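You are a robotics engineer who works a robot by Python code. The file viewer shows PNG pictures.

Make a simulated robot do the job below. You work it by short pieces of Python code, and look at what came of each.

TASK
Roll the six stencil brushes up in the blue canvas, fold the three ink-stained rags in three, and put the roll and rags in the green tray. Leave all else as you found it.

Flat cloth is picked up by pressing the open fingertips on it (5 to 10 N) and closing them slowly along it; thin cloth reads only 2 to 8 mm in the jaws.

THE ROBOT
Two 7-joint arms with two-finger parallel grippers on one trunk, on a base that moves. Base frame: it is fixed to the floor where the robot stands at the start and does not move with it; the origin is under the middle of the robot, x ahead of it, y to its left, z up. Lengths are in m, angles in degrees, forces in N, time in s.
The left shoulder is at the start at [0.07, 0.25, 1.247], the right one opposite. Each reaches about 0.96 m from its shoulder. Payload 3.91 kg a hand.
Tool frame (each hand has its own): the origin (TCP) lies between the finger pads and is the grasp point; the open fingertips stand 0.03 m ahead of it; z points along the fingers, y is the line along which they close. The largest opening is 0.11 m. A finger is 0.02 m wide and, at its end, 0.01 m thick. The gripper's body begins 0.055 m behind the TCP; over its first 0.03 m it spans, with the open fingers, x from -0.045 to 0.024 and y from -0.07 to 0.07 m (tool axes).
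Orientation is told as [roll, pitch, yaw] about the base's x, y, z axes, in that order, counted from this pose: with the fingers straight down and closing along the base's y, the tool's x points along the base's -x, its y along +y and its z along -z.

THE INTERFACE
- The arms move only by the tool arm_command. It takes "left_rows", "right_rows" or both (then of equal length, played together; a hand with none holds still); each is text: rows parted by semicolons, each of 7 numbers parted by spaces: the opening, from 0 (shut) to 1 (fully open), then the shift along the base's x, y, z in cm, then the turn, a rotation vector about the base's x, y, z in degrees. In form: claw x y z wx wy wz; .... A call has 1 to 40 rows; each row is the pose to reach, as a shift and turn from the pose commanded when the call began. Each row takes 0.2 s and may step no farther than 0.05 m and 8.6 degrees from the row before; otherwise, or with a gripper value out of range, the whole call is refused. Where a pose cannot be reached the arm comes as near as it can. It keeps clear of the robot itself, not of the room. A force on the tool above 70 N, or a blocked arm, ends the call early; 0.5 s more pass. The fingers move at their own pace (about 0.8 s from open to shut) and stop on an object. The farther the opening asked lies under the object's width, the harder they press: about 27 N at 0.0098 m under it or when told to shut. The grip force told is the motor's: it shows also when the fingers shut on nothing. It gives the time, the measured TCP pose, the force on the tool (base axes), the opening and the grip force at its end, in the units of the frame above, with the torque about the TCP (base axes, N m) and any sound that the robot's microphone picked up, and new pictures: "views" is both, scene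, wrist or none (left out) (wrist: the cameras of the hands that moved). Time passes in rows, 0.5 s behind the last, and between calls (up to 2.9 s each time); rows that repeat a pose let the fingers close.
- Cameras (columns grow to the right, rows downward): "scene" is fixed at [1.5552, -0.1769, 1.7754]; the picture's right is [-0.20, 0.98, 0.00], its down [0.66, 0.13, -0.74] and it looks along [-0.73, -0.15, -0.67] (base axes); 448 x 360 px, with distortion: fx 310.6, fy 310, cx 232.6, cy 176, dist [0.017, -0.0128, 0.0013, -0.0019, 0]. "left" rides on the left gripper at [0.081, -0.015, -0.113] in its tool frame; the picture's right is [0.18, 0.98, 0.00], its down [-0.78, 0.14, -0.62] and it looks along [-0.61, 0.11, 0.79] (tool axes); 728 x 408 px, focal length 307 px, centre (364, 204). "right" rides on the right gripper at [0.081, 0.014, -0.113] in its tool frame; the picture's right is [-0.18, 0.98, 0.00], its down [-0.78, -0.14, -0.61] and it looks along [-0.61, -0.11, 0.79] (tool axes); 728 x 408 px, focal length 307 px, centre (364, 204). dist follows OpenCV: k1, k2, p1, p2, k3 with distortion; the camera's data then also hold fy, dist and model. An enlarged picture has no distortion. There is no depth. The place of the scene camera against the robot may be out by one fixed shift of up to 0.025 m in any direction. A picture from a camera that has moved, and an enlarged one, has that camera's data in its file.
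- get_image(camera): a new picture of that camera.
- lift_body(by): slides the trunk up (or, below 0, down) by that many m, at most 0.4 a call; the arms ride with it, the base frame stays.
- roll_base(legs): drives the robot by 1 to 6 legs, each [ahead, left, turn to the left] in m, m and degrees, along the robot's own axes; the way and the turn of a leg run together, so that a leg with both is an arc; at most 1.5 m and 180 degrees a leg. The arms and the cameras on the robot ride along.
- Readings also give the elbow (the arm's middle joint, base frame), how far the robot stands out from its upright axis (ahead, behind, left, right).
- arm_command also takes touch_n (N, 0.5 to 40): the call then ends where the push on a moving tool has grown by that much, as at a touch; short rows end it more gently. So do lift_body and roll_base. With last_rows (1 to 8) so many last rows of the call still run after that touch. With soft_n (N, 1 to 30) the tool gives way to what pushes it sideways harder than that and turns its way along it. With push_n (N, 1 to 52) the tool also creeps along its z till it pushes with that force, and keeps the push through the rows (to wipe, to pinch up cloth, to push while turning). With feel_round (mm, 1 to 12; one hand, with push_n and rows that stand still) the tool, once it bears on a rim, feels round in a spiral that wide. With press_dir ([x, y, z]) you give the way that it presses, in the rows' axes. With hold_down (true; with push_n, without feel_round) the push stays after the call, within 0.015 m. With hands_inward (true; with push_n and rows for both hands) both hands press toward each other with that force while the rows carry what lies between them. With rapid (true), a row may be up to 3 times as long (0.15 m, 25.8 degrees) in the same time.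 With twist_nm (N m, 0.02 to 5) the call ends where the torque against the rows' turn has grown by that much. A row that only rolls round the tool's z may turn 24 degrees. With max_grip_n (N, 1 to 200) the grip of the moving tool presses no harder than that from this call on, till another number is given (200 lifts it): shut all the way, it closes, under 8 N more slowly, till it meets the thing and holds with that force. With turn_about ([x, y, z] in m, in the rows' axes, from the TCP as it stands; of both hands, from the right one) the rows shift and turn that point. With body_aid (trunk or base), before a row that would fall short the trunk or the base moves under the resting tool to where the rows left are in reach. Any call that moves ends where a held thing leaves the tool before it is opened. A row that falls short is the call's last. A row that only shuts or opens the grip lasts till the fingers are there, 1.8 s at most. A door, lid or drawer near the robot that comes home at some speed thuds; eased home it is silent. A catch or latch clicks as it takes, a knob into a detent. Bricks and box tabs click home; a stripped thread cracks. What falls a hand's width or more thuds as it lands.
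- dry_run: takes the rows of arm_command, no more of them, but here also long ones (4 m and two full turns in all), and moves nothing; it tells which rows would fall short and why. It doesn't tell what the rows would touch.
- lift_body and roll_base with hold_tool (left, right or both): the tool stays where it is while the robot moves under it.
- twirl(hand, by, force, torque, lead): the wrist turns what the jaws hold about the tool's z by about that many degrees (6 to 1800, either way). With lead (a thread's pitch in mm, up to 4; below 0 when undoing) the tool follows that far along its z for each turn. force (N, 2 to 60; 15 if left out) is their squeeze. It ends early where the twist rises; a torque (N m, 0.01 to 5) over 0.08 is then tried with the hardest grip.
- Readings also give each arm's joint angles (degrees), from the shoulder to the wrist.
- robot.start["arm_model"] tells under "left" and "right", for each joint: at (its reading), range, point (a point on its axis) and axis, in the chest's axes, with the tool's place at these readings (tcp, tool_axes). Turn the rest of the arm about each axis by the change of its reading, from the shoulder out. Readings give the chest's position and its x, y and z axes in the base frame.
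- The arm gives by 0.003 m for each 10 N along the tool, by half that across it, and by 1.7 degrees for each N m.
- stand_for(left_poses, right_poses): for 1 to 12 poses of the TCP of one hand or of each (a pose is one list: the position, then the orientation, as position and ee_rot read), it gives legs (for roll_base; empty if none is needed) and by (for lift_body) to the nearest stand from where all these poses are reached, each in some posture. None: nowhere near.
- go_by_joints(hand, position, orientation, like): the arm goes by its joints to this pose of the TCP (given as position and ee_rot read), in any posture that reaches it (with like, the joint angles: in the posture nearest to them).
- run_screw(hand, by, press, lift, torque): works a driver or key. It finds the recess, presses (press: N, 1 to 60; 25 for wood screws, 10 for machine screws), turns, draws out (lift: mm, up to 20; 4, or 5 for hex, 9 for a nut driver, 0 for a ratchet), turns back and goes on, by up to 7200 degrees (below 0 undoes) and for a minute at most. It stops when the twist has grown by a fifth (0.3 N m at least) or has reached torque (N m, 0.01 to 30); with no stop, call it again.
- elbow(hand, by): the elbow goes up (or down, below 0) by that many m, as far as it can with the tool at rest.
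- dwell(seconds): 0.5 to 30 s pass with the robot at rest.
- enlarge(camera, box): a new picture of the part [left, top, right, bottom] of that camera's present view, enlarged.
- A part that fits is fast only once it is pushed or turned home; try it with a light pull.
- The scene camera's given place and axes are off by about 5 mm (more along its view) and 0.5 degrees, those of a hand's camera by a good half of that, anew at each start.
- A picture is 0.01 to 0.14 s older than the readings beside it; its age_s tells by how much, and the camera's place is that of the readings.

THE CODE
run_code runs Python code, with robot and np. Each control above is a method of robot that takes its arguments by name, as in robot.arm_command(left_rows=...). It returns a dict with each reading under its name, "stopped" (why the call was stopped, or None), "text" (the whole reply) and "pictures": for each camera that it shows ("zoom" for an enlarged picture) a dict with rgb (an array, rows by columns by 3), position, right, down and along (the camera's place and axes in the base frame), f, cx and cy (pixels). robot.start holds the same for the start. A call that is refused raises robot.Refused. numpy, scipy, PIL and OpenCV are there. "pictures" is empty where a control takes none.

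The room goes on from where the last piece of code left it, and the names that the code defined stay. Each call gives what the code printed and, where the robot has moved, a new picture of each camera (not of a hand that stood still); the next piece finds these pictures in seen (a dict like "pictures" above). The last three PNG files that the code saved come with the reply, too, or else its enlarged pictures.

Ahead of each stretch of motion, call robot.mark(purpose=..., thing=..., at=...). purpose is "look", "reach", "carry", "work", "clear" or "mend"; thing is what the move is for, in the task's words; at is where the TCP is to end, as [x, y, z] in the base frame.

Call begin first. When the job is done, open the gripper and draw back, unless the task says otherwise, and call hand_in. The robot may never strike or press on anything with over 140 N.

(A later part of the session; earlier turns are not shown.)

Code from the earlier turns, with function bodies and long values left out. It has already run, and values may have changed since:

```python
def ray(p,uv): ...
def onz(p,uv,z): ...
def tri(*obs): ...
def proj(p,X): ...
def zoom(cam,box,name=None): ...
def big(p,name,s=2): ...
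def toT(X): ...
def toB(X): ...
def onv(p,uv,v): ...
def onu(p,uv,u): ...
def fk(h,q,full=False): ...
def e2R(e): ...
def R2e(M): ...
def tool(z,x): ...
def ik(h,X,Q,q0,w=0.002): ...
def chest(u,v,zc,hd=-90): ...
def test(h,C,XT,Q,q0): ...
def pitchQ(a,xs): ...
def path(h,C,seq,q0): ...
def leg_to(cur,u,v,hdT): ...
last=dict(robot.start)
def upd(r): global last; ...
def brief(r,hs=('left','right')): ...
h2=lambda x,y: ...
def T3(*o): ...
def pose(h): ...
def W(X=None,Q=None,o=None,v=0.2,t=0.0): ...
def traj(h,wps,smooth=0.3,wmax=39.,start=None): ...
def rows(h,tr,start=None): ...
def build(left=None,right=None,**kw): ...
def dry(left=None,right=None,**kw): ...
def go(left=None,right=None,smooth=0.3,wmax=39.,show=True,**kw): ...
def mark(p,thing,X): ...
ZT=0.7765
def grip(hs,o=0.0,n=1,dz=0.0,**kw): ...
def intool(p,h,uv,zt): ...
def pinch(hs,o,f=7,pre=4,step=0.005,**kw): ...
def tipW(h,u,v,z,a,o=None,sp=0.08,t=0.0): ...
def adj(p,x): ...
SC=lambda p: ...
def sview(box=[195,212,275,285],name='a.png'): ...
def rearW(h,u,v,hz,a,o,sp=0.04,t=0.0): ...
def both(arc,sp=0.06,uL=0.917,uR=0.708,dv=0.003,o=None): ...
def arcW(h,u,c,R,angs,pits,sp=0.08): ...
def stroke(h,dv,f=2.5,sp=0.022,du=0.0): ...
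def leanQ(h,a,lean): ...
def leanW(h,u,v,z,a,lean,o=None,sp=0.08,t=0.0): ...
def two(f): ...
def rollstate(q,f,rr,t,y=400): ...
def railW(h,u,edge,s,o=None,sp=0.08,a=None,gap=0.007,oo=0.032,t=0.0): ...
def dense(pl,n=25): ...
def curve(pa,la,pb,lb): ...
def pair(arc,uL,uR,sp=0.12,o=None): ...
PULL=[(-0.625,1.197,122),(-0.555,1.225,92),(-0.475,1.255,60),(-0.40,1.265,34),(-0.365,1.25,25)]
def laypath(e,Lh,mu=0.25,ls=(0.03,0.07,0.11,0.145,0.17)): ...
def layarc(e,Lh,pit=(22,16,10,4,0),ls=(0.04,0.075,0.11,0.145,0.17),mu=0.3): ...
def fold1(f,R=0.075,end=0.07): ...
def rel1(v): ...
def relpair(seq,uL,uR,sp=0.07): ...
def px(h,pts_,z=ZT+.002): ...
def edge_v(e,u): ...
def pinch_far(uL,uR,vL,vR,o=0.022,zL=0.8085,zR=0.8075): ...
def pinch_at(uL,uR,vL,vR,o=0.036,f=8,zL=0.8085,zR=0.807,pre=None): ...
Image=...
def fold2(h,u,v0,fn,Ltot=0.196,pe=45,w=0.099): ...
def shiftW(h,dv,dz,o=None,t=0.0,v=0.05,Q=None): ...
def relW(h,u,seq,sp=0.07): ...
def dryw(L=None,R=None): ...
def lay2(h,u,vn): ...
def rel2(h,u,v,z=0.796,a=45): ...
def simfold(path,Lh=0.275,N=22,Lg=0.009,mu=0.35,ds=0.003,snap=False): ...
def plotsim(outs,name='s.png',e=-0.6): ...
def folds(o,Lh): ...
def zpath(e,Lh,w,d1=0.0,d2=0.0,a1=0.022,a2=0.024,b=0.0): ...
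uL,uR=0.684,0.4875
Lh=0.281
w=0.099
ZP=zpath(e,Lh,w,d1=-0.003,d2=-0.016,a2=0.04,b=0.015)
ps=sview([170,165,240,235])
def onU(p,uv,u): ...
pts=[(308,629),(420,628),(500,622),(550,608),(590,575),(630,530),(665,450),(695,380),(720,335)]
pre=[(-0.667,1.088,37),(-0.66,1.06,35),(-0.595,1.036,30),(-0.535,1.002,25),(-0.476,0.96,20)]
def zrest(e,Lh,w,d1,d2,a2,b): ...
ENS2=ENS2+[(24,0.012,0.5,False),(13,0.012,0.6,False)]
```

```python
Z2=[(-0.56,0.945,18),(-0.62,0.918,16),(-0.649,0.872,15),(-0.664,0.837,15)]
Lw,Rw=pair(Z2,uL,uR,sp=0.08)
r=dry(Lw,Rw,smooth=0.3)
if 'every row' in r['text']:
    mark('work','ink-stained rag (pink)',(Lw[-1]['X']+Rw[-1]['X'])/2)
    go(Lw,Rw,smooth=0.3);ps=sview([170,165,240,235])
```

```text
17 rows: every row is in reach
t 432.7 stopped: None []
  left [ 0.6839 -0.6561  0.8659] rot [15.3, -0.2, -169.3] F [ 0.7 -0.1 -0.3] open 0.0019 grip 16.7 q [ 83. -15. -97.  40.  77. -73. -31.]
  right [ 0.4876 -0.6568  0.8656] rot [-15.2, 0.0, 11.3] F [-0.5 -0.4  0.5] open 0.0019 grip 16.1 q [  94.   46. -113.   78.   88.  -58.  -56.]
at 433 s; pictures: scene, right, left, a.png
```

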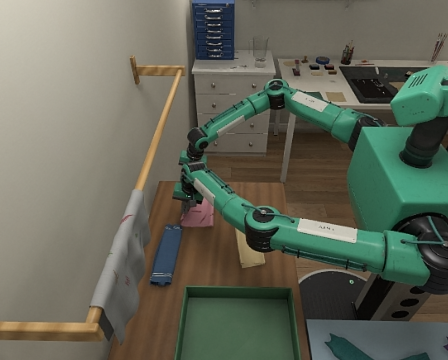

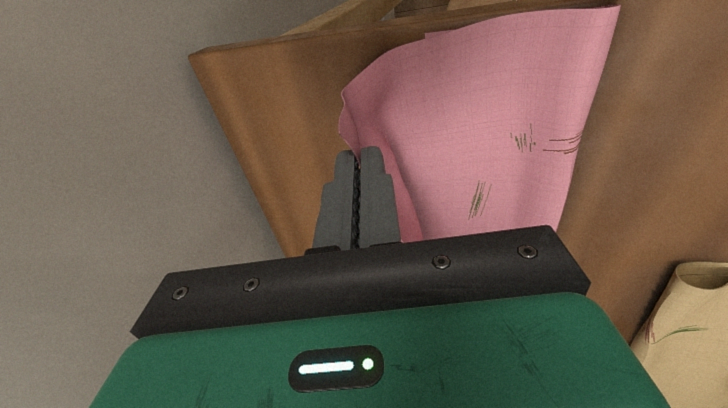

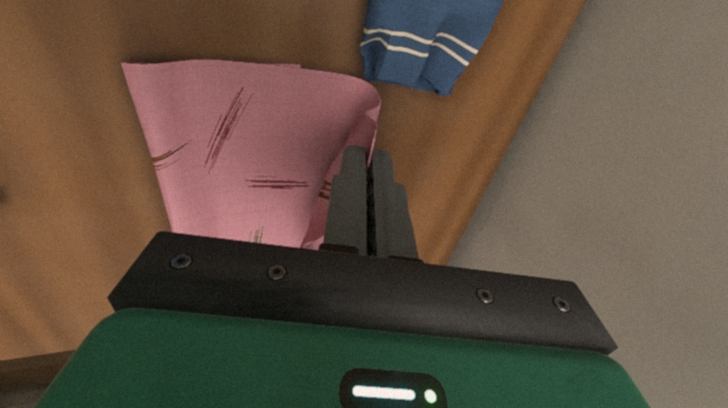

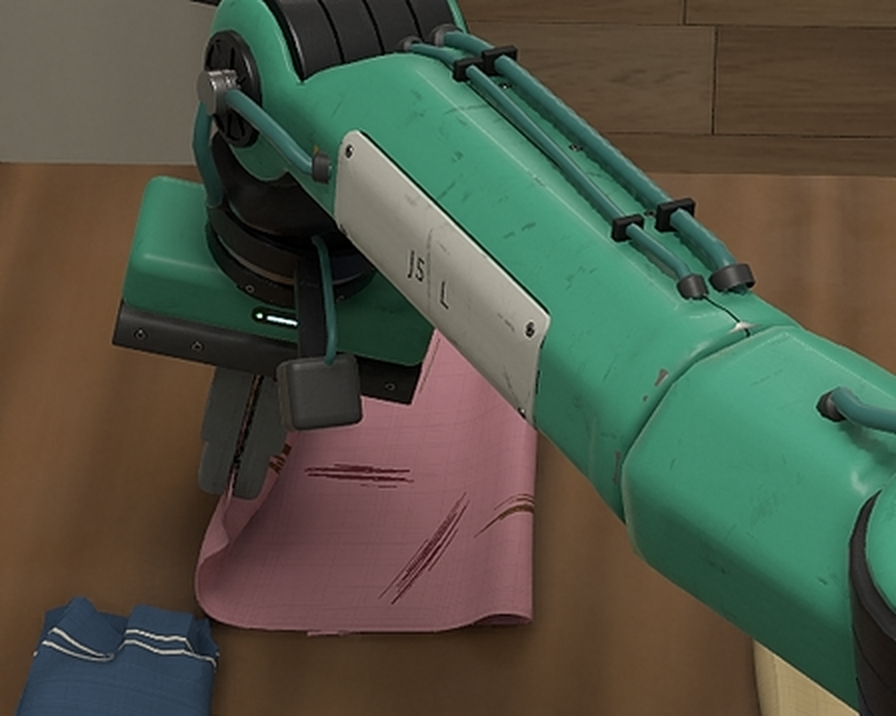

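```python
print(px('left',[(121,63),(171,233)],z=ZT+.006),px('left',[(301,65)]))
print(px('right',[(620,6),(557,230)],z=ZT+.006),px('right',[(425,33)]))
print([toT(onz(ps,h2(*q),ZT+.005)) for q in [(532,620),(536,440),(308,634)]])
prof=np.array([onU(ps,h2(*q),0.708) for q in [(532,618),(420,630),(300,630),(230,626),(205,612),(196,585),(203,545),(222,503)]]);print(prof[:,1:].round(3).T,np.cumsum(np.linalg.norm(np.diff(prof,axis=0),axis=1)).round(3))
```

```text
[[ 0.7052 -0.5469  0.7825]
 [ 0.5864 -0.5475  0.7825]] [[ 0.7127 -0.6359  0.7785]]
[[ 0.442  -0.5485  0.7825]
 [ 0.5822 -0.5475  0.7825]] [[ 0.4428 -0.6361  0.7785]]
[array([ 0.7039, -0.5454,  0.7815]), array([ 0.6083, -0.5493,  0.7815]), array([ 0.7123, -0.6331,  0.7815])]
[[-0.545 -0.589 -0.637 -0.665 -0.674 -0.675 -0.67  -0.66 ]
 [ 0.788  0.78   0.779  0.781  0.789  0.805  0.829  0.854]] [0.045 0.093 0.12  0.133 0.149 0.174 0.2  ]
at 433 s; pictures: none, as the robot has not moved
```

```python
Z3=[(-0.64,0.846,21),(-0.602,0.841,32),(-0.577,0.821,40),(-0.566,0.797,45)]
Lw,Rw=pair(Z3,uL,uR,sp=0.07)
mark('work','ink-stained rag (pink)',(Lw[-1]['X']+Rw[-1]['X'])/2)
go(Lw,Rw,smooth=0.3);ps=sview([170,165,240,235])
```

```text
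t 435.7 stopped: None []
  left [ 0.6842 -0.5444  0.8189] rot [44.8, 0.0, -169.1] F [ 0.5 -0.2  0.1] open 0.0019 grip 16.4 q [  84.   -9. -114.   80.   40.  -74.   18.]
  right [ 0.4875 -0.544   0.8186] rot [-44.8, -0.1, 10.6] F [-0.5 -0.4  0.2] open 0.0019 grip 16.3 q [  83.   65. -114.  111.   23.  -44.   -7.]
at 436 s; pictures: scene, right, left, a.png
```

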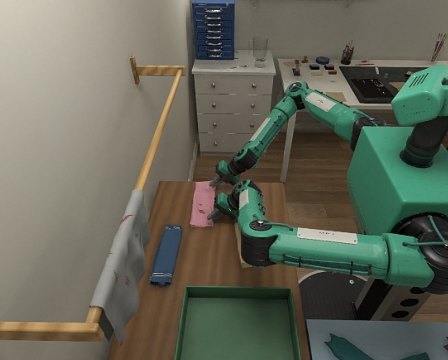

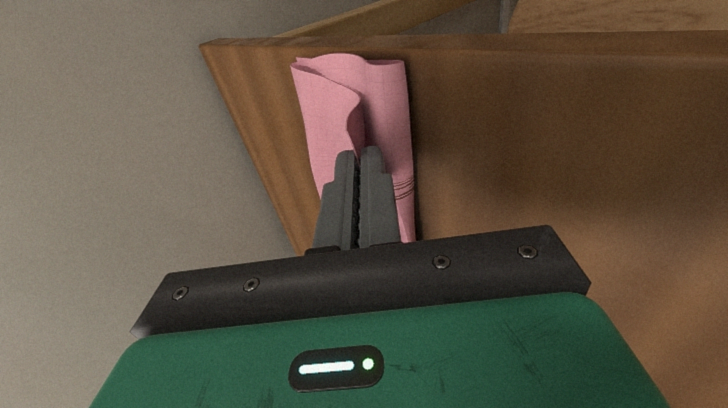

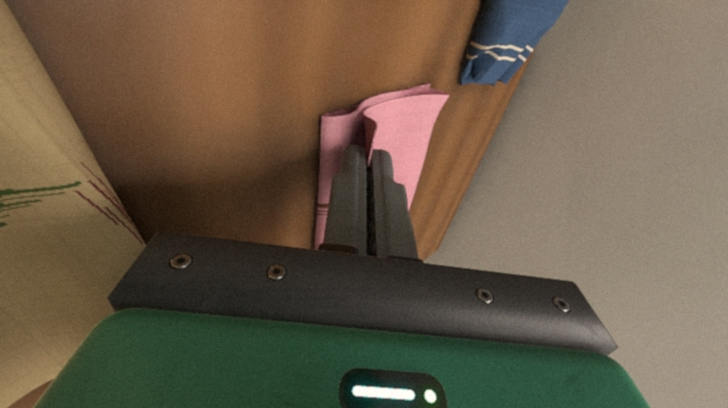

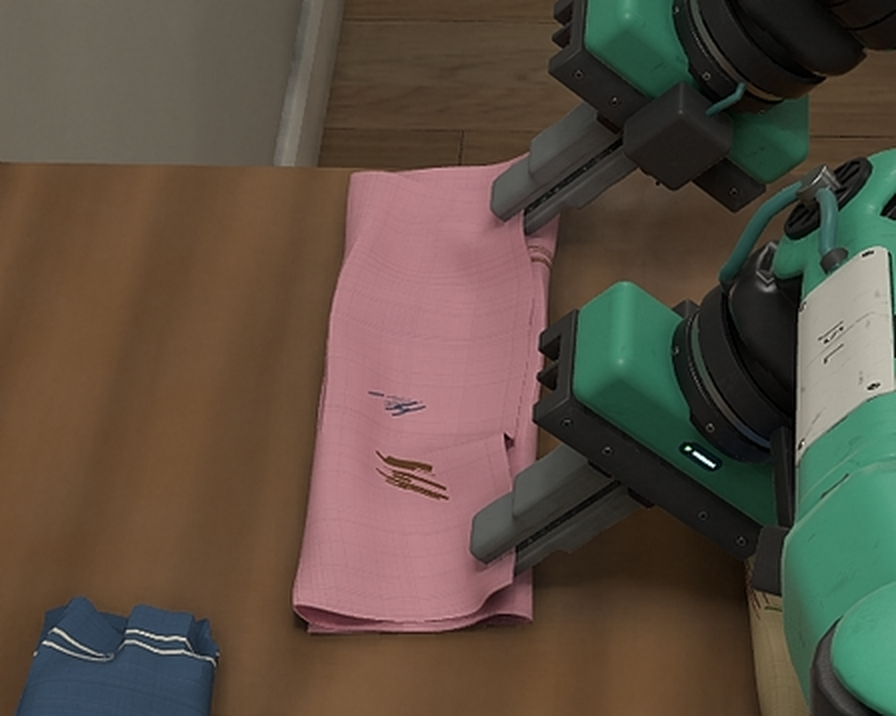

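```python
pg=sview([75,175,175,355])
C=(np.array(last['chest position']),np.array(last['chest axes']).T)
print(last['chest axes'])
for h,u in (('left',1.265),('right',1.065)):
    q=np.array(last[h+'_joint angles'],float)
    for w_ in [tipW(h,u-0.3,-0.5,0.92,45),tipW(h,u,-0.5,1.0,75),railW(h,u,(-0.665,1.15),-0.045),railW(h,u,(-0.665,1.15),0.017)]:
        q,e_,el=test(h,C,w_['X'],w_['Q'],q);P=fk(h,q,True)[2]
        print(h,q.round(),round(e_,4),[toT(C[1]@P[i]+C[0]).round(3) for i in (3,5,6)])
```

```text
[[0.1831, -0.9831, -0.0038], [0.9831, 0.1831, 0.0022], [-0.0014, -0.0041, 1.0]]
left [  87.   37. -102.  127.   35.  -84.    8.] 0.0 [array([ 1.33 , -0.333,  1.139]), array([ 0.965, -0.344,  1.076]), array([ 0.965, -0.383,  1.037])]
left [ 63.  90. -82. 133.  -7. -44.   5.] 0.0 [array([ 1.505, -0.022,  1.152]), array([ 1.265, -0.287,  1.057]), array([ 1.265, -0.341,  1.043])]
left [ 52.  62. -69.  97. -85. -66.  54.] 0.0 [array([ 1.449, -0.169,  1.038]), array([ 1.265, -0.481,  0.959]), array([ 1.265, -0.518,  1.   ])]
left [ 53.  58. -61.  92. -85. -57.  54.] 0.0 [array([ 1.432, -0.193,  1.028]), array([ 1.265, -0.523,  1.005]), array([ 1.265, -0.559,  1.046])]
right [  87.   33. -101.  126.   35.  -86.    8.] 0.0 [array([ 0.399, -0.344,  1.136]), array([ 0.765, -0.345,  1.076]), array([ 0.765, -0.383,  1.037])]
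right [  59.  -13.  -81.   95.  -18. -104.  -13.] 0.0 [array([ 0.71 , -0.335,  0.963]), array([ 1.065, -0.288,  1.057]), array([ 1.065, -0.341,  1.043])]
right [ 63. -14. -83.  58. -79. -80.  16.] 0.0 [array([ 0.722, -0.344,  0.988]), array([ 1.065, -0.481,  0.959]), array([ 1.065, -0.518,  1.   ])]
right [ 68. -16. -80.  51. -77. -75.  19.] 0.0 [array([ 0.735, -0.354,  1.021]), array([ 1.065, -0.522,  1.005]), array([ 1.065, -0.559,  1.046])]
at 436 s; pictures: a.png
```

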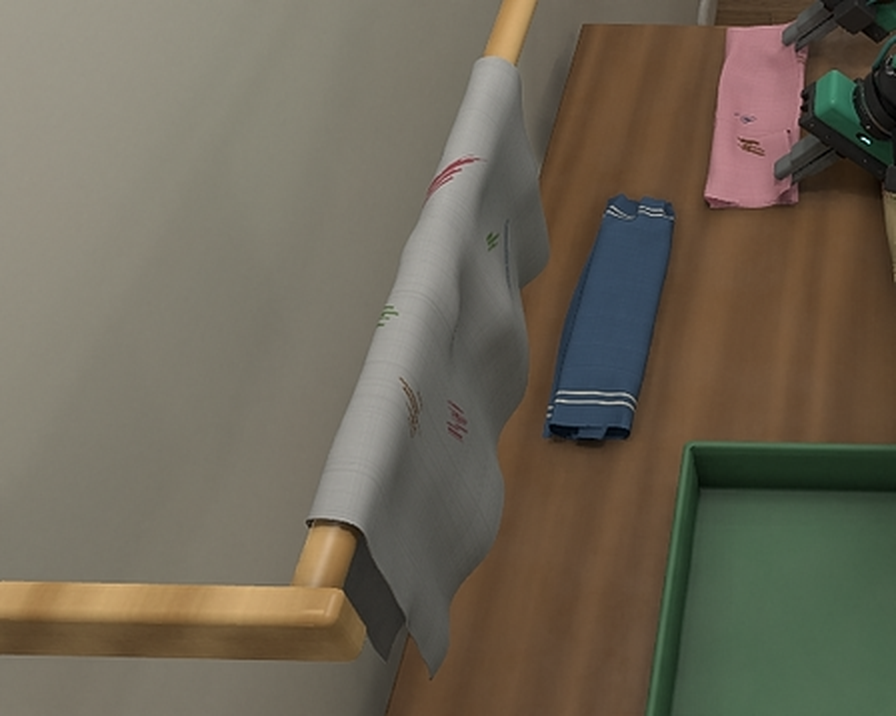

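```python
def rel3(h,u,du,v,z=0.797):
    return [tipW(h,u+du,v+0.002,z+0.001,45,o=0.0,t=0.4),tipW(h,u+du,v,z+0.007,45,o=0.014,t=0.55),tipW(h,u+du,v+0.014,z+0.014,43,o=0.016,t=0.35),tipW(h,u+du,v+0.034,z+0.036,40,o=0.026,t=0.4)]
Lw=rel3('left',uL,0.006,-0.566)+[tipW('left',0.76,-0.505,0.90,42,o=0.032,sp=0.16),tipW('left',1.0,-0.50,0.97,55,sp=0.22),tipW('left',1.2,-0.53,1.02,78,sp=0.22),tipW('left',1.262,-0.56,1.05,100,sp=0.2)]
Rw=rel3('right',uR,-0.006,-0.566)+[tipW('right',0.552,-0.505,0.90,42,o=0.032,sp=0.16),tipW('right',0.792,-0.50,0.97,55,sp=0.22),tipW('right',0.995,-0.53,1.02,78,sp=0.22),tipW('right',1.06,-0.56,1.05,100,sp=0.2)]
r=dry(Lw,Rw)
if 'every row' in r['text']:
    mark('clear','ink-stained rag (pink)',[0.586,-0.51,0.856])
    tr=build(Lw,Rw);k=9
    go(tr['left'][:k],tr['right'][:k],show=False)
    mark('reach','ink-stained rag (grey)',(Lw[-1]['X']+Rw[-1]['X'])/2)
    go(Lw[4:],Rw[4:]);print(toT(last['left_elbow']),toT(last['right_elbow']))
    ps=sview([170,165,240,235])
```

```text
27 rows: every row is in reach
t 442.8 stopped: None []
  left [ 1.2622 -0.5303  1.0445] rot [99.9, -0.1, -169.4] F [ 0.6 -0.4  0.2] open 0.0327 grip 0.1 q [  96.   80. -122.  124.  -44.  -56.   36.]
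  right [ 1.0593 -0.5306  1.0448] rot [-99.9, 0.0, 10.9] F [-0.7 -0.7  0.5] open 0.0327 grip 0.0 q [  94.  -15. -115.   88.    0. -104.   24.]
[ 1.4953 -0.0909  1.1571] [ 0.7253 -0.3816  1.1741]
at 443 s; pictures: scene, right, left, a.png
```

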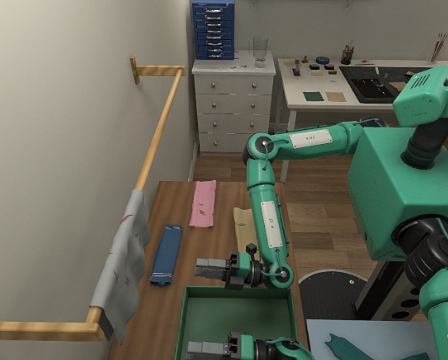

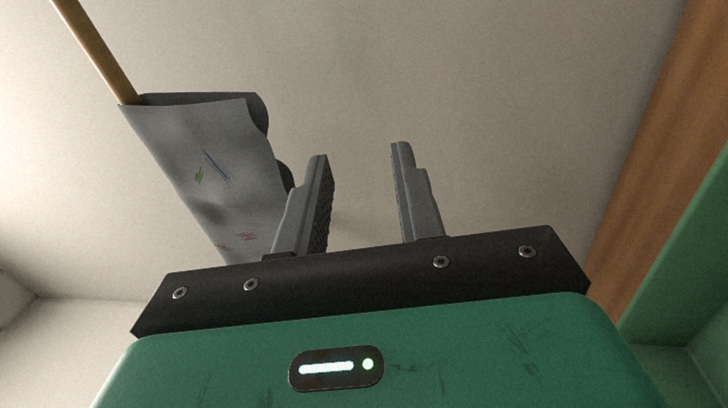

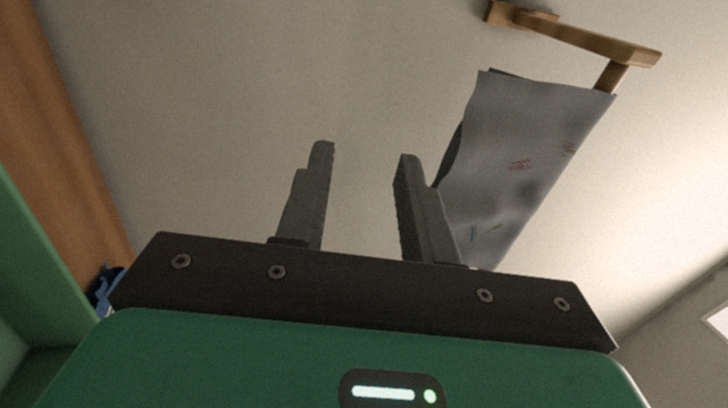

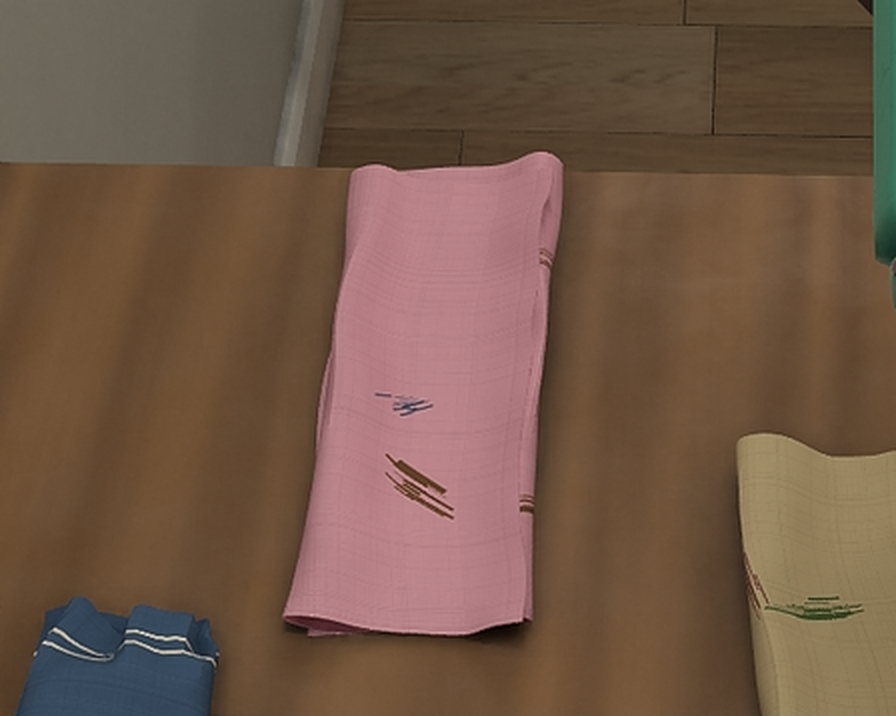

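```python
zl=zoom('left',[420,50,630,230],'c.png');zr=zoom('right',[110,75,320,235],'b.png');pg=sview([90,225,170,355])
```

```text
at 443 s; pictures: c.png, b.png, a.png
```

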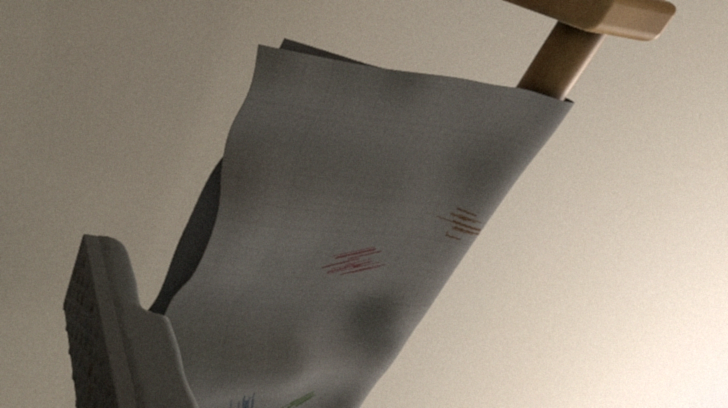

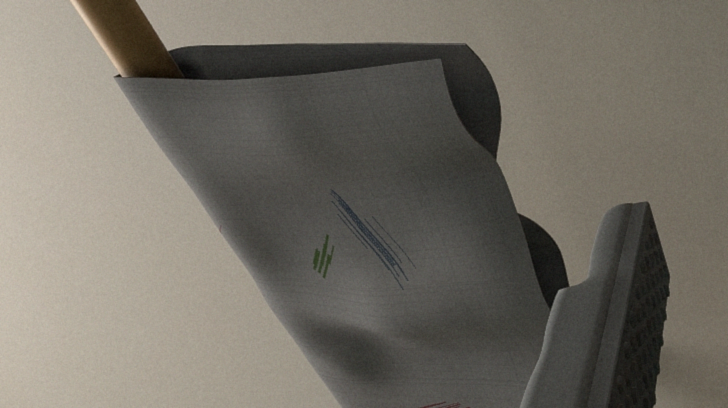

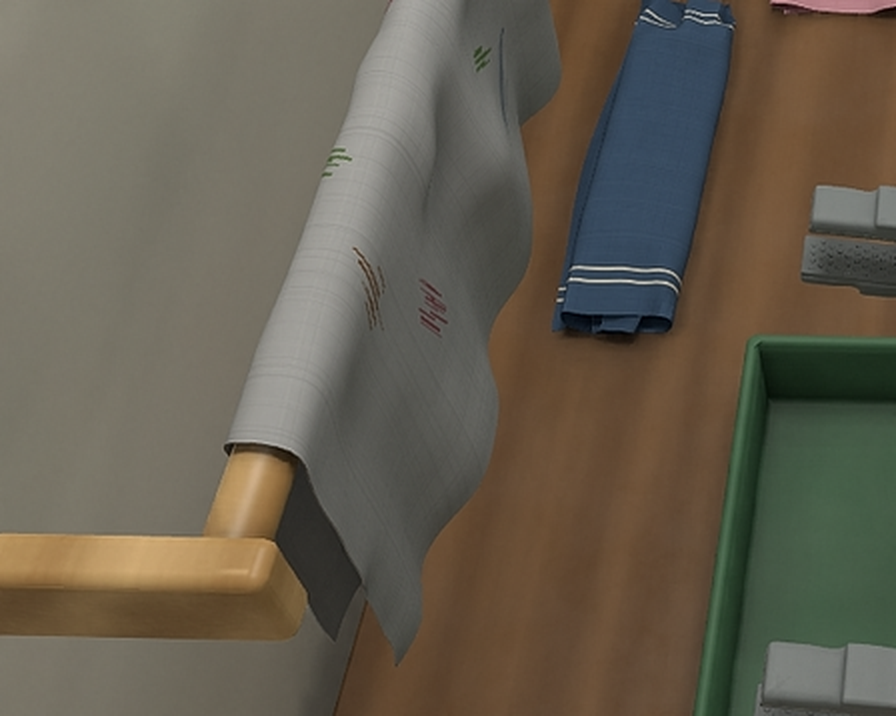

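```python
print('+u front',T3((zl,(259,44)),(pg,h2(397,666))),'back',T3((zl,(285,39)),(pg,h2(334,640))))
hs=[h2(*q) for q in [(397,666),(415,640),(422,600),(426,555),(455,515),(487,470),(498,410),(488,350),(500,310),(527,270),(532,210),(520,130),(545,108),(560,85),(561,55),(556,20)]]
print(curve(zl,[(259,44),(252,80),(235,120),(224,150),(221,200),(205,255),(175,295)],pg,hs).round(4))
print(curve(zr,[(441,59),(446,85),(458,115),(478,142),(497,162),(512,200),(525,240),(540,290)],pg,hs).round(4))
print('rail top',T3((zl,(573,101)),(pg,h2(295,455))))
zrA=zr;zlA=zl
```

```text
+u front (array([ 1.2915, -0.6651,  1.16  ]), [0.0014, 0.0014]) back (array([ 1.2912, -0.681 ,  1.1798]), [0.0016, 0.0016])
[[ 1.2915 -0.6651  1.16    0.0014]
 [ 1.2814 -0.6611  1.1598  0.    ]
 [ 1.2658 -0.6626  1.1603  0.    ]
 [ 1.2534 -0.6635  1.1613  0.0001]
 [ 1.2366 -0.6548  1.1629  0.0002]
 [ 1.2135 -0.6504  1.1631  0.0001]
 [ 1.1881 -0.6575  1.1615  0.    ]]
[[ 1.0497 -0.6589  1.1695  0.0001]
 [ 1.058  -0.6572  1.1705  0.0001]
 [ 1.0688 -0.6574  1.1709  0.0001]
 [ 1.0817 -0.6631  1.1715  0.    ]
 [ 1.0914 -0.6665  1.1696  0.0002]
 [ 1.1056 -0.6618  1.1665  0.0003]
 [ 1.12   -0.6569  1.165   0.0002]
 [ 1.1416 -0.6534  1.165   0.0001]]
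rail top (array([ 1.2894, -0.6603,  1.3049]), [0.0019, 0.0019])
at 443 s; pictures: none, as the robot has not moved
```

```python
eL=(-0.662,1.160);eR=(-0.658,1.171)
Lw=[railW('left',1.270,eL,-0.025,sp=0.12)];Rw=[railW('right',1.069,eR,-0.025,sp=0.12)]
r=dry(Lw+[railW('left',1.270,eL,0.017)],Rw+[railW('right',1.069,eR,0.017)])
if 'every row' in r['text']:
    mark('reach','ink-stained rag (grey)',(Lw[-1]['X']+Rw[-1]['X'])/2)
    go(Lw,Rw);zl=zoom('left',[290,55,470,260],'c.png');zr=zoom('right',[260,55,440,260],'b.png')
```

```text
10 rows: every row is in reach
t 445.2 stopped: None []
  left [ 1.2699 -0.6183  1.1258] rot [138.2, -0.3, -169.1] F [ 0.9 -0.1  0.2] open 0.0327 grip 0.1 q [  91.   62. -118.   97.  -69.  -82.   58.]
  right [ 1.0699 -0.6144  1.1359] rot [-138.1, 0.1, 10.7] F [-0.7 -0.5  0.5] open 0.0327 grip 0.1 q [  86.  -16. -112.   60.  -43.  -96.   24.]
at 445 s; pictures: scene, right, left, c.png, b.png
```

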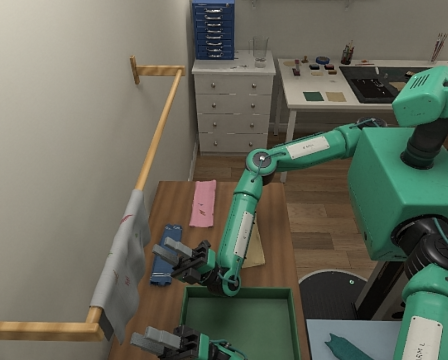

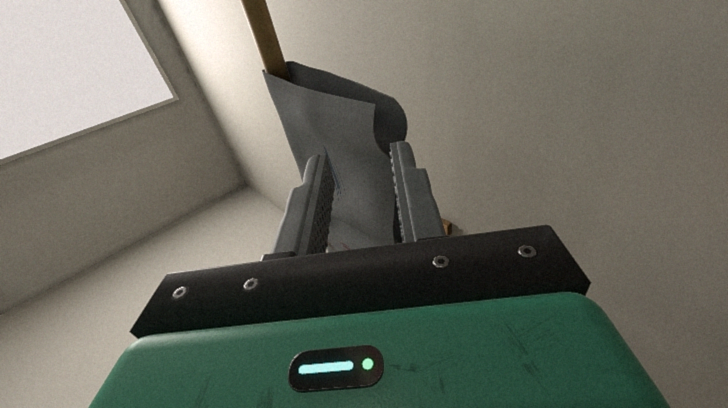

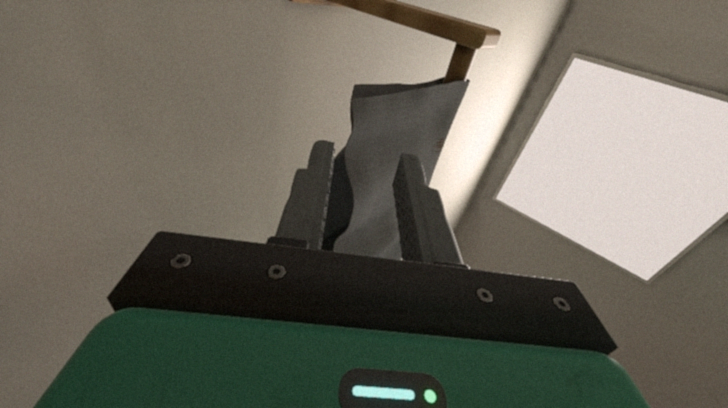

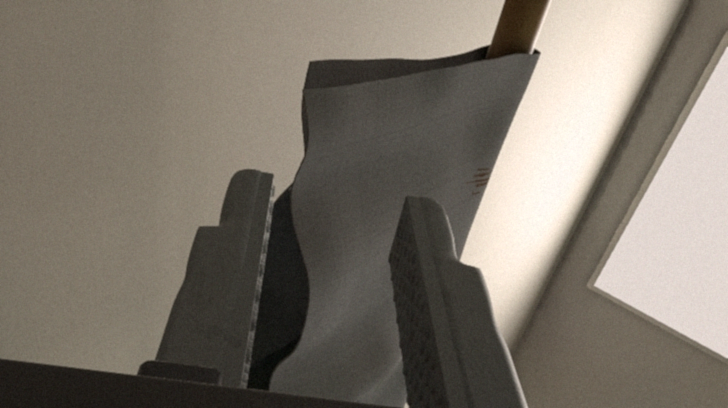

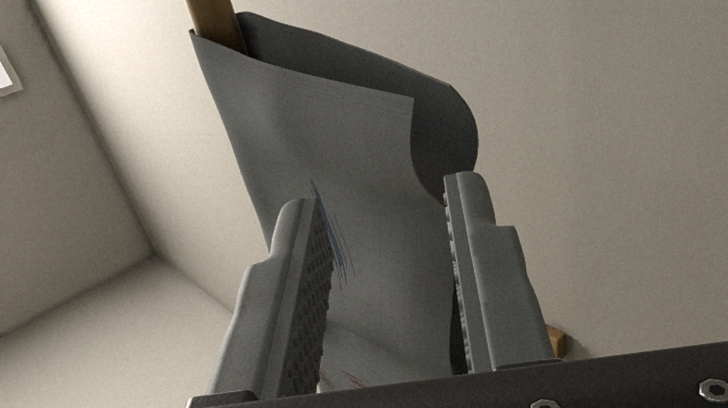

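```python
print('-u front',T3((zrA,(441,59)),(zr,(413,98))),'-u back',T3((zrA,(466,43)),(zr,(448,83))))
print(curve(zrA,[(466,43),(485,65),(498,95),(501,125),(497,158)],zr,[(448,83),(465,100),(477,125),(478,150),(475,172),(465,195)]).round(4))
print(curve(zrA,[(441,59),(446,85),(458,115),(478,142),(497,162)],zr,[(413,98),(410,130),(411,160),(420,185),(443,207),(448,260)]).round(4))
print('+u',T3((zlA,(259,44)),(zl,(304,91))),T3((zlA,(285,39)),(zl,(309,61))))
```

```text
-u front (array([ 1.0486, -0.6555,  1.1672]), [0.0, 0.0]) -u back (array([ 1.0468, -0.6635,  1.1612]), [0.0002, 0.0002])
[[ 1.0471 -0.664   1.1614  0.    ]
 [ 1.0575 -0.6715  1.1622  0.    ]
 [ 1.0698 -0.6754  1.1641  0.    ]
 [ 1.0819 -0.6773  1.1687  0.    ]
 [ 1.0973 -0.6838  1.1805  0.0007]]
[[ 1.0486 -0.6555  1.1672  0.    ]
 [ 1.0565 -0.653   1.1677  0.    ]
 [ 1.0662 -0.6508  1.1665  0.0001]
 [ 1.0783 -0.6554  1.1664  0.    ]
 [ 1.0869 -0.656   1.1626  0.0001]]
+u (array([ 1.2933, -0.6615,  1.157 ]), [0.0004, 0.0004]) (array([ 1.2928, -0.6798,  1.1782]), [0.0003, 0.0003])
at 445 s; pictures: none, as the robot has not moved
```

```python
eL=(-0.660,1.158);eR=(-0.654,1.166)
Lw=[railW('left',1.271,eL,-0.012,sp=0.05),railW('left',1.271,eL,0.016,sp=0.04)]
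Rw=[railW('right',1.073,eR,-0.012,sp=0.05,gap=0.0055),railW('right',1.073,eR,0.015,sp=0.04,gap=0.0055)]
mark('reach','ink-stained rag (grey)',(Lw[-1]['X']+Rw[-1]['X'])/2)
go(Lw,Rw)
zl=zoom('left',[290,55,470,260],'c.png');zr=zoom('right',[280,85,440,240],'b.png');pg=sview([105,225,185,355])
```

```text
t 447.5 stopped: None []
  left [ 1.2709 -0.6441  1.1529] rot [138.0, 0.1, -169.1] F [ 0.8 -0.2  0.6] open 0.0327 grip 0.0 q [  93.   60. -116.   94.  -68.  -78.   58.]
  right [ 1.0728 -0.6363  1.162 ] rot [-138.0, 0.1, 10.7] F [-0.8 -0.7  0.4] open 0.0327 grip 0.1 q [  87.  -17. -110.   56.  -42.  -92.   25.]
at 448 s; pictures: scene, right, left, c.png, b.png, a.png
```

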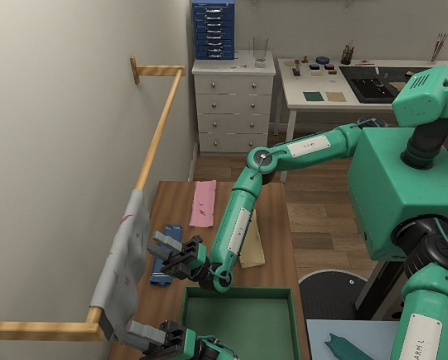

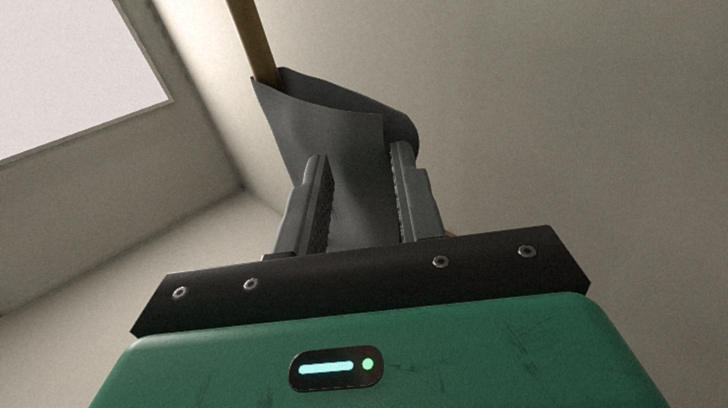

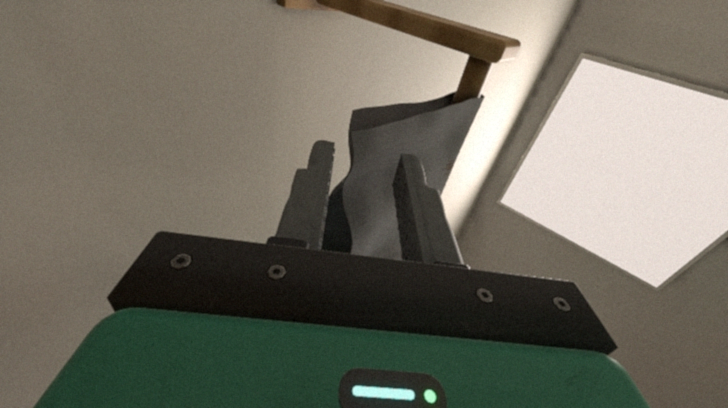

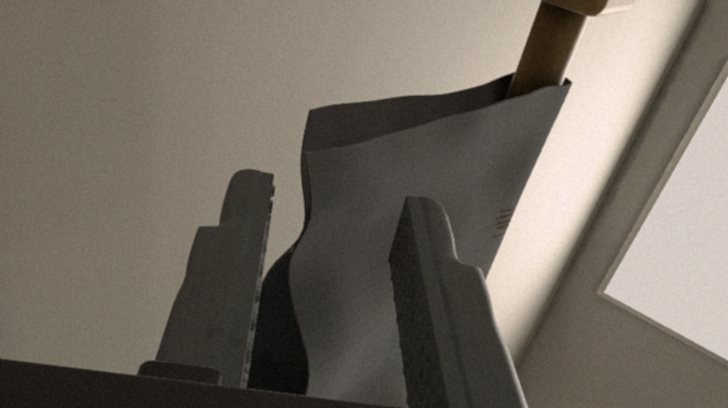

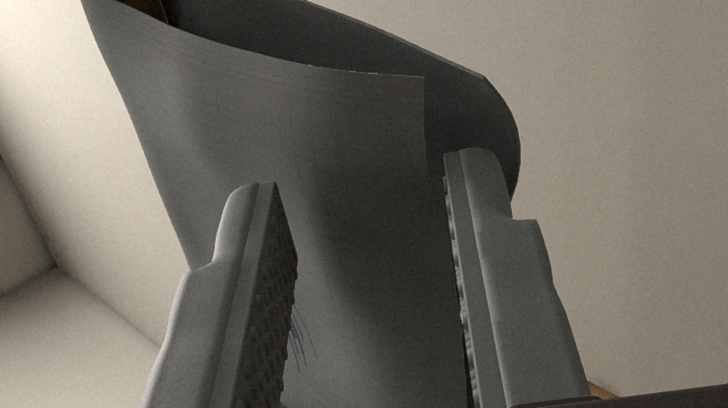

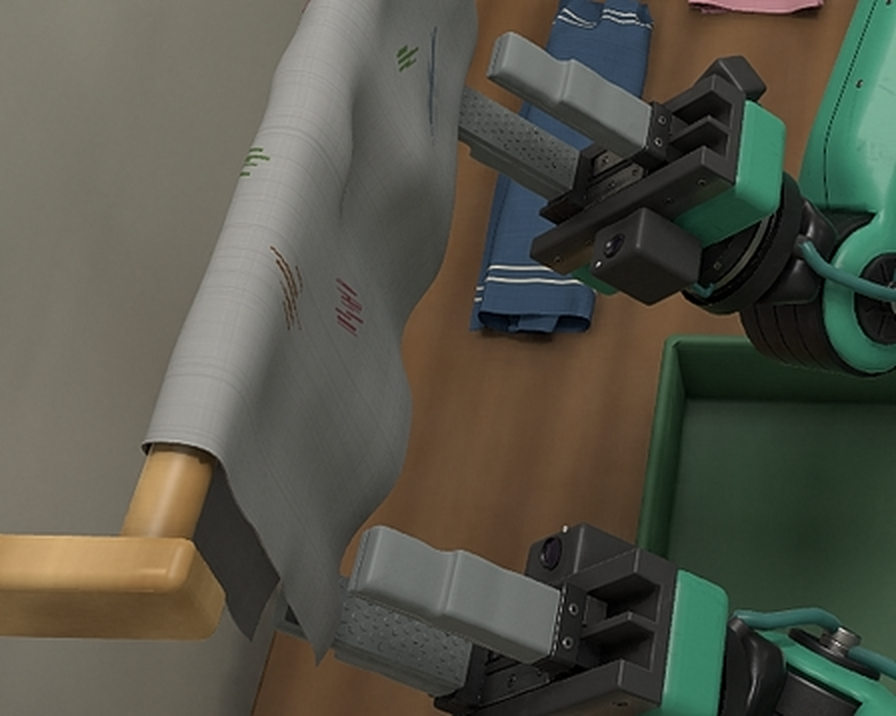

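```python
go([W(o=0.0,t=0.7),W(t=0.3)],[W(o=0.0,t=0.7),W(t=0.3)],max_grip_n=20)
uL,uR=0.962,0.757
ULs=[1.271,1.268,1.255,1.225,1.19];URs=[1.072,1.067,1.052,1.021,0.985]
seq=PULL+[(-0.44,1.21,28),(-0.54,1.14,32),(-0.612,1.088,35)]
UL2=ULs+[1.08,0.985,uL];UR2=URs+[0.875,0.78,uR]
dry(*pair(PULL,ULs,URs,sp=0.14));dryw(*pair(seq,UL2,UR2))
zl=zoom('left',[290,55,470,260],'c.png');zr=zoom('right',[280,85,440,240],'b.png')
```

```text
t 450.2 stopped: None []
  left [ 1.271  -0.6439  1.1527] rot [138.2, 0.3, -169.1] F [ 0.7 -0.3  0.5] open 0.0019 grip 16.5 q [  93.   60. -116.   94.  -68.  -78.   58.]
  right [ 1.0725 -0.6362  1.1615] rot [-138.1, 0.1, 10.7] F [-0.7 -0.6  0.3] open 0.0019 grip 16.0 q [  87.  -17. -110.   56.  -42.  -92.   25.]
17 rows: every row is in reach
every row is in reach
at 450 s; pictures: scene, right, left, c.png, b.png
```

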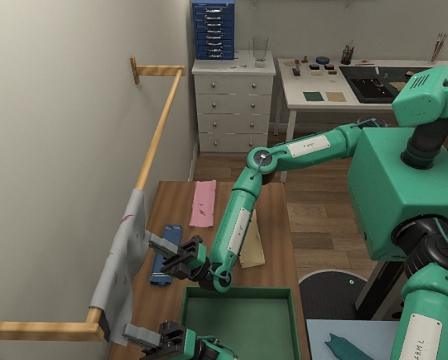

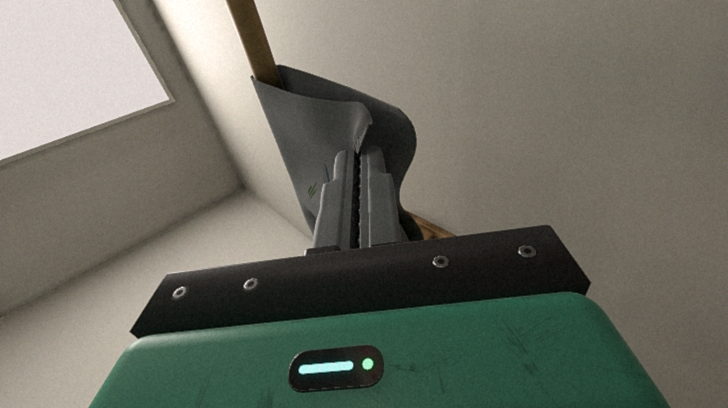

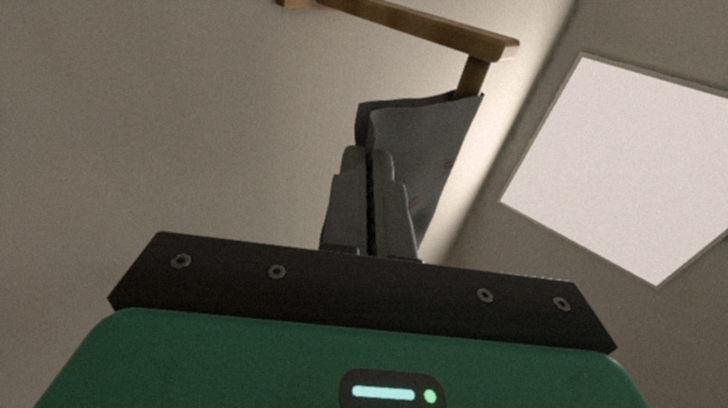

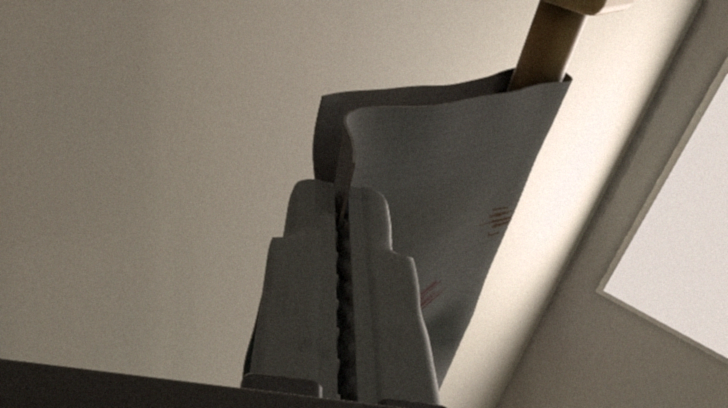

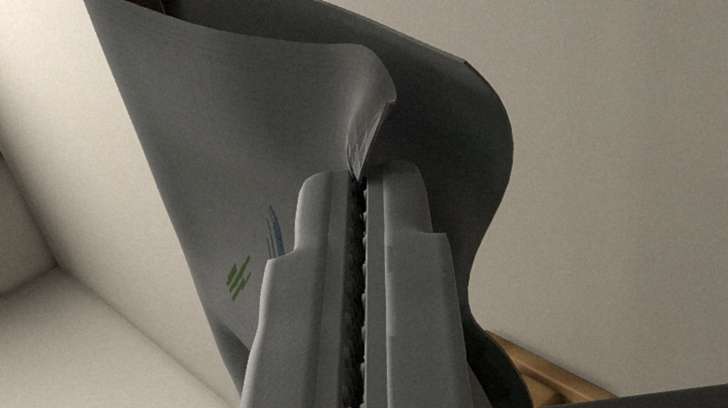

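```python
ULs=[1.271,1.270,1.265,1.25,1.23];URs=[1.072,1.070,1.063,1.047,1.026]
mark('carry','ink-stained rag (grey)',[0.86,-0.595,1.112])
go(*pair(PULL,ULs,URs,sp=0.13))
```

```text
t 453.5 stopped: stopped in row 14 (left hand): the arm was blocked (forearm on something outside); the commanded pose is now the measured one []
  left [ 1.2689 -0.4407  1.2679] rot [56.1, -0.8, -168.8] F [ 0.3 -0.7  0. ] open 0.0019 grip 16.4 q [ 142.   83. -104.  126.   79.  -76.  -45.]
  right [ 1.0602 -0.4407  1.2739] rot [-56.3, -0.4, 10.4] F [-0.3 -0.7  0.3] open 0.0019 grip 16.4 q [ 104.  -14.  -67.   90.   43. -116.   -6.]
    left off by 0.097
    right off by 0.0948
at 454 s; hardest press of base, trunk or arm so far: 65 N; pictures: scene, right, left
```

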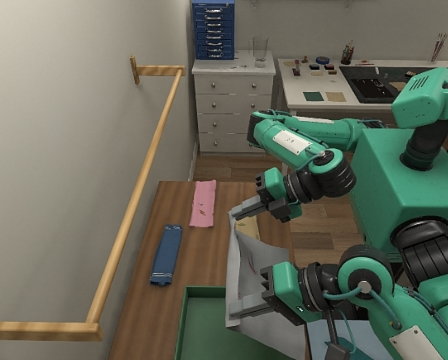

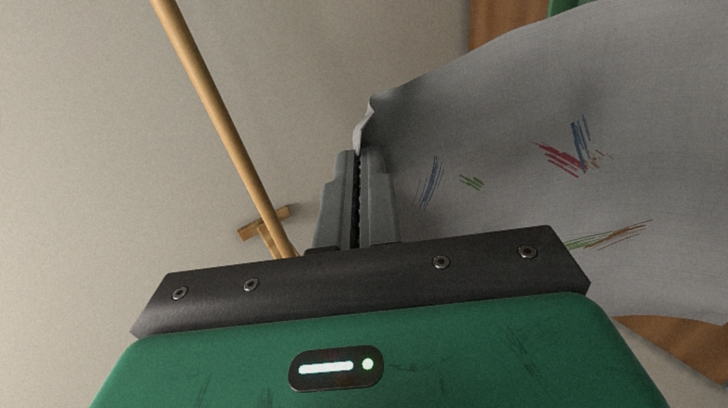

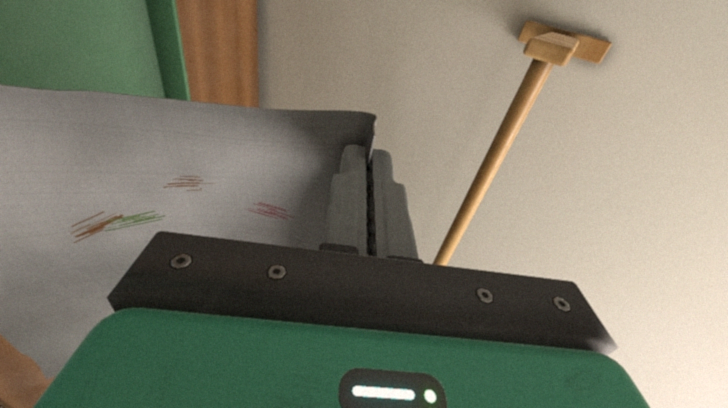

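```python
print(last['text'])
C=(np.array(last['chest position']),np.array(last['chest axes']).T)
q=np.array(last['left_joint angles'],float);P=fk('left',q,True)[2]
print([toT(C[1]@p_+C[0]).round(3) for p_ in P],toT(last['left_elbow']))
print('scene cam T',toT(np.array([1.5552,-0.1769,1.7754])))
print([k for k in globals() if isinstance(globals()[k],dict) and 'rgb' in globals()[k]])
z=zoom('scene',[280,200,448,360]);big(z,'a.png')
Image.fromarray(robot.start['pictures']['scene']['rgb']).resize((896,720),Image.LANCZOS).save('b.png')
Image.fromarray(np.vstack([robot.start['pictures']['left']['rgb'],robot.start['pictures']['right']['rgb']])).save('c.png')
```

```text
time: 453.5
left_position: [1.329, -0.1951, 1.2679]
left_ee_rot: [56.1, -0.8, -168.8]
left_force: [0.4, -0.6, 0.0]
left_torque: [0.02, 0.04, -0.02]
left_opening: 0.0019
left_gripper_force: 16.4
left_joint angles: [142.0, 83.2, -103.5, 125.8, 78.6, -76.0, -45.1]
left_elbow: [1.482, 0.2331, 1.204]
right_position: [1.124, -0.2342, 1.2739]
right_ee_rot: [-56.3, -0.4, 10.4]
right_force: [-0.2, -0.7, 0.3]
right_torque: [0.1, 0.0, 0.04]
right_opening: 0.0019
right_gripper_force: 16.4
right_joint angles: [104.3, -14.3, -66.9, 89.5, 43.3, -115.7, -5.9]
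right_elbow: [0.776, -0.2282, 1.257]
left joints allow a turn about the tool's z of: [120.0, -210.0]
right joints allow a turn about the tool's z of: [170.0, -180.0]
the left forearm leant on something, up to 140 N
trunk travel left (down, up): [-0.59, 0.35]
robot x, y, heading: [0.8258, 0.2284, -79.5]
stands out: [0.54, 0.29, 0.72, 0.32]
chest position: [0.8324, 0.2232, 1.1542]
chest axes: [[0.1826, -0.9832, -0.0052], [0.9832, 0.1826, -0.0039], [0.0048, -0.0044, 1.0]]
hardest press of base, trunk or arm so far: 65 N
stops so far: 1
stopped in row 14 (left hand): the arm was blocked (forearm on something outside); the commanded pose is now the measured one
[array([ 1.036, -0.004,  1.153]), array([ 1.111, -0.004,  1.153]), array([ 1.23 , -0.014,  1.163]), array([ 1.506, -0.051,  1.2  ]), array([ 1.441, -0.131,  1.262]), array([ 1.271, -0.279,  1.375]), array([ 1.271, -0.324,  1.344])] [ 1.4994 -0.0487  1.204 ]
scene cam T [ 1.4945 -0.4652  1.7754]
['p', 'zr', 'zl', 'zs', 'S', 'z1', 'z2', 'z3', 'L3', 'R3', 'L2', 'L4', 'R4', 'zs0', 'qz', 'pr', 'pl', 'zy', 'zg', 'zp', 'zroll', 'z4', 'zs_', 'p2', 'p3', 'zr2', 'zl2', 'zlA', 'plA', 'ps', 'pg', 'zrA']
at 457 s; hardest press of base, trunk or arm so far: 65 N; pictures: a.png, b.png, c.png
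```

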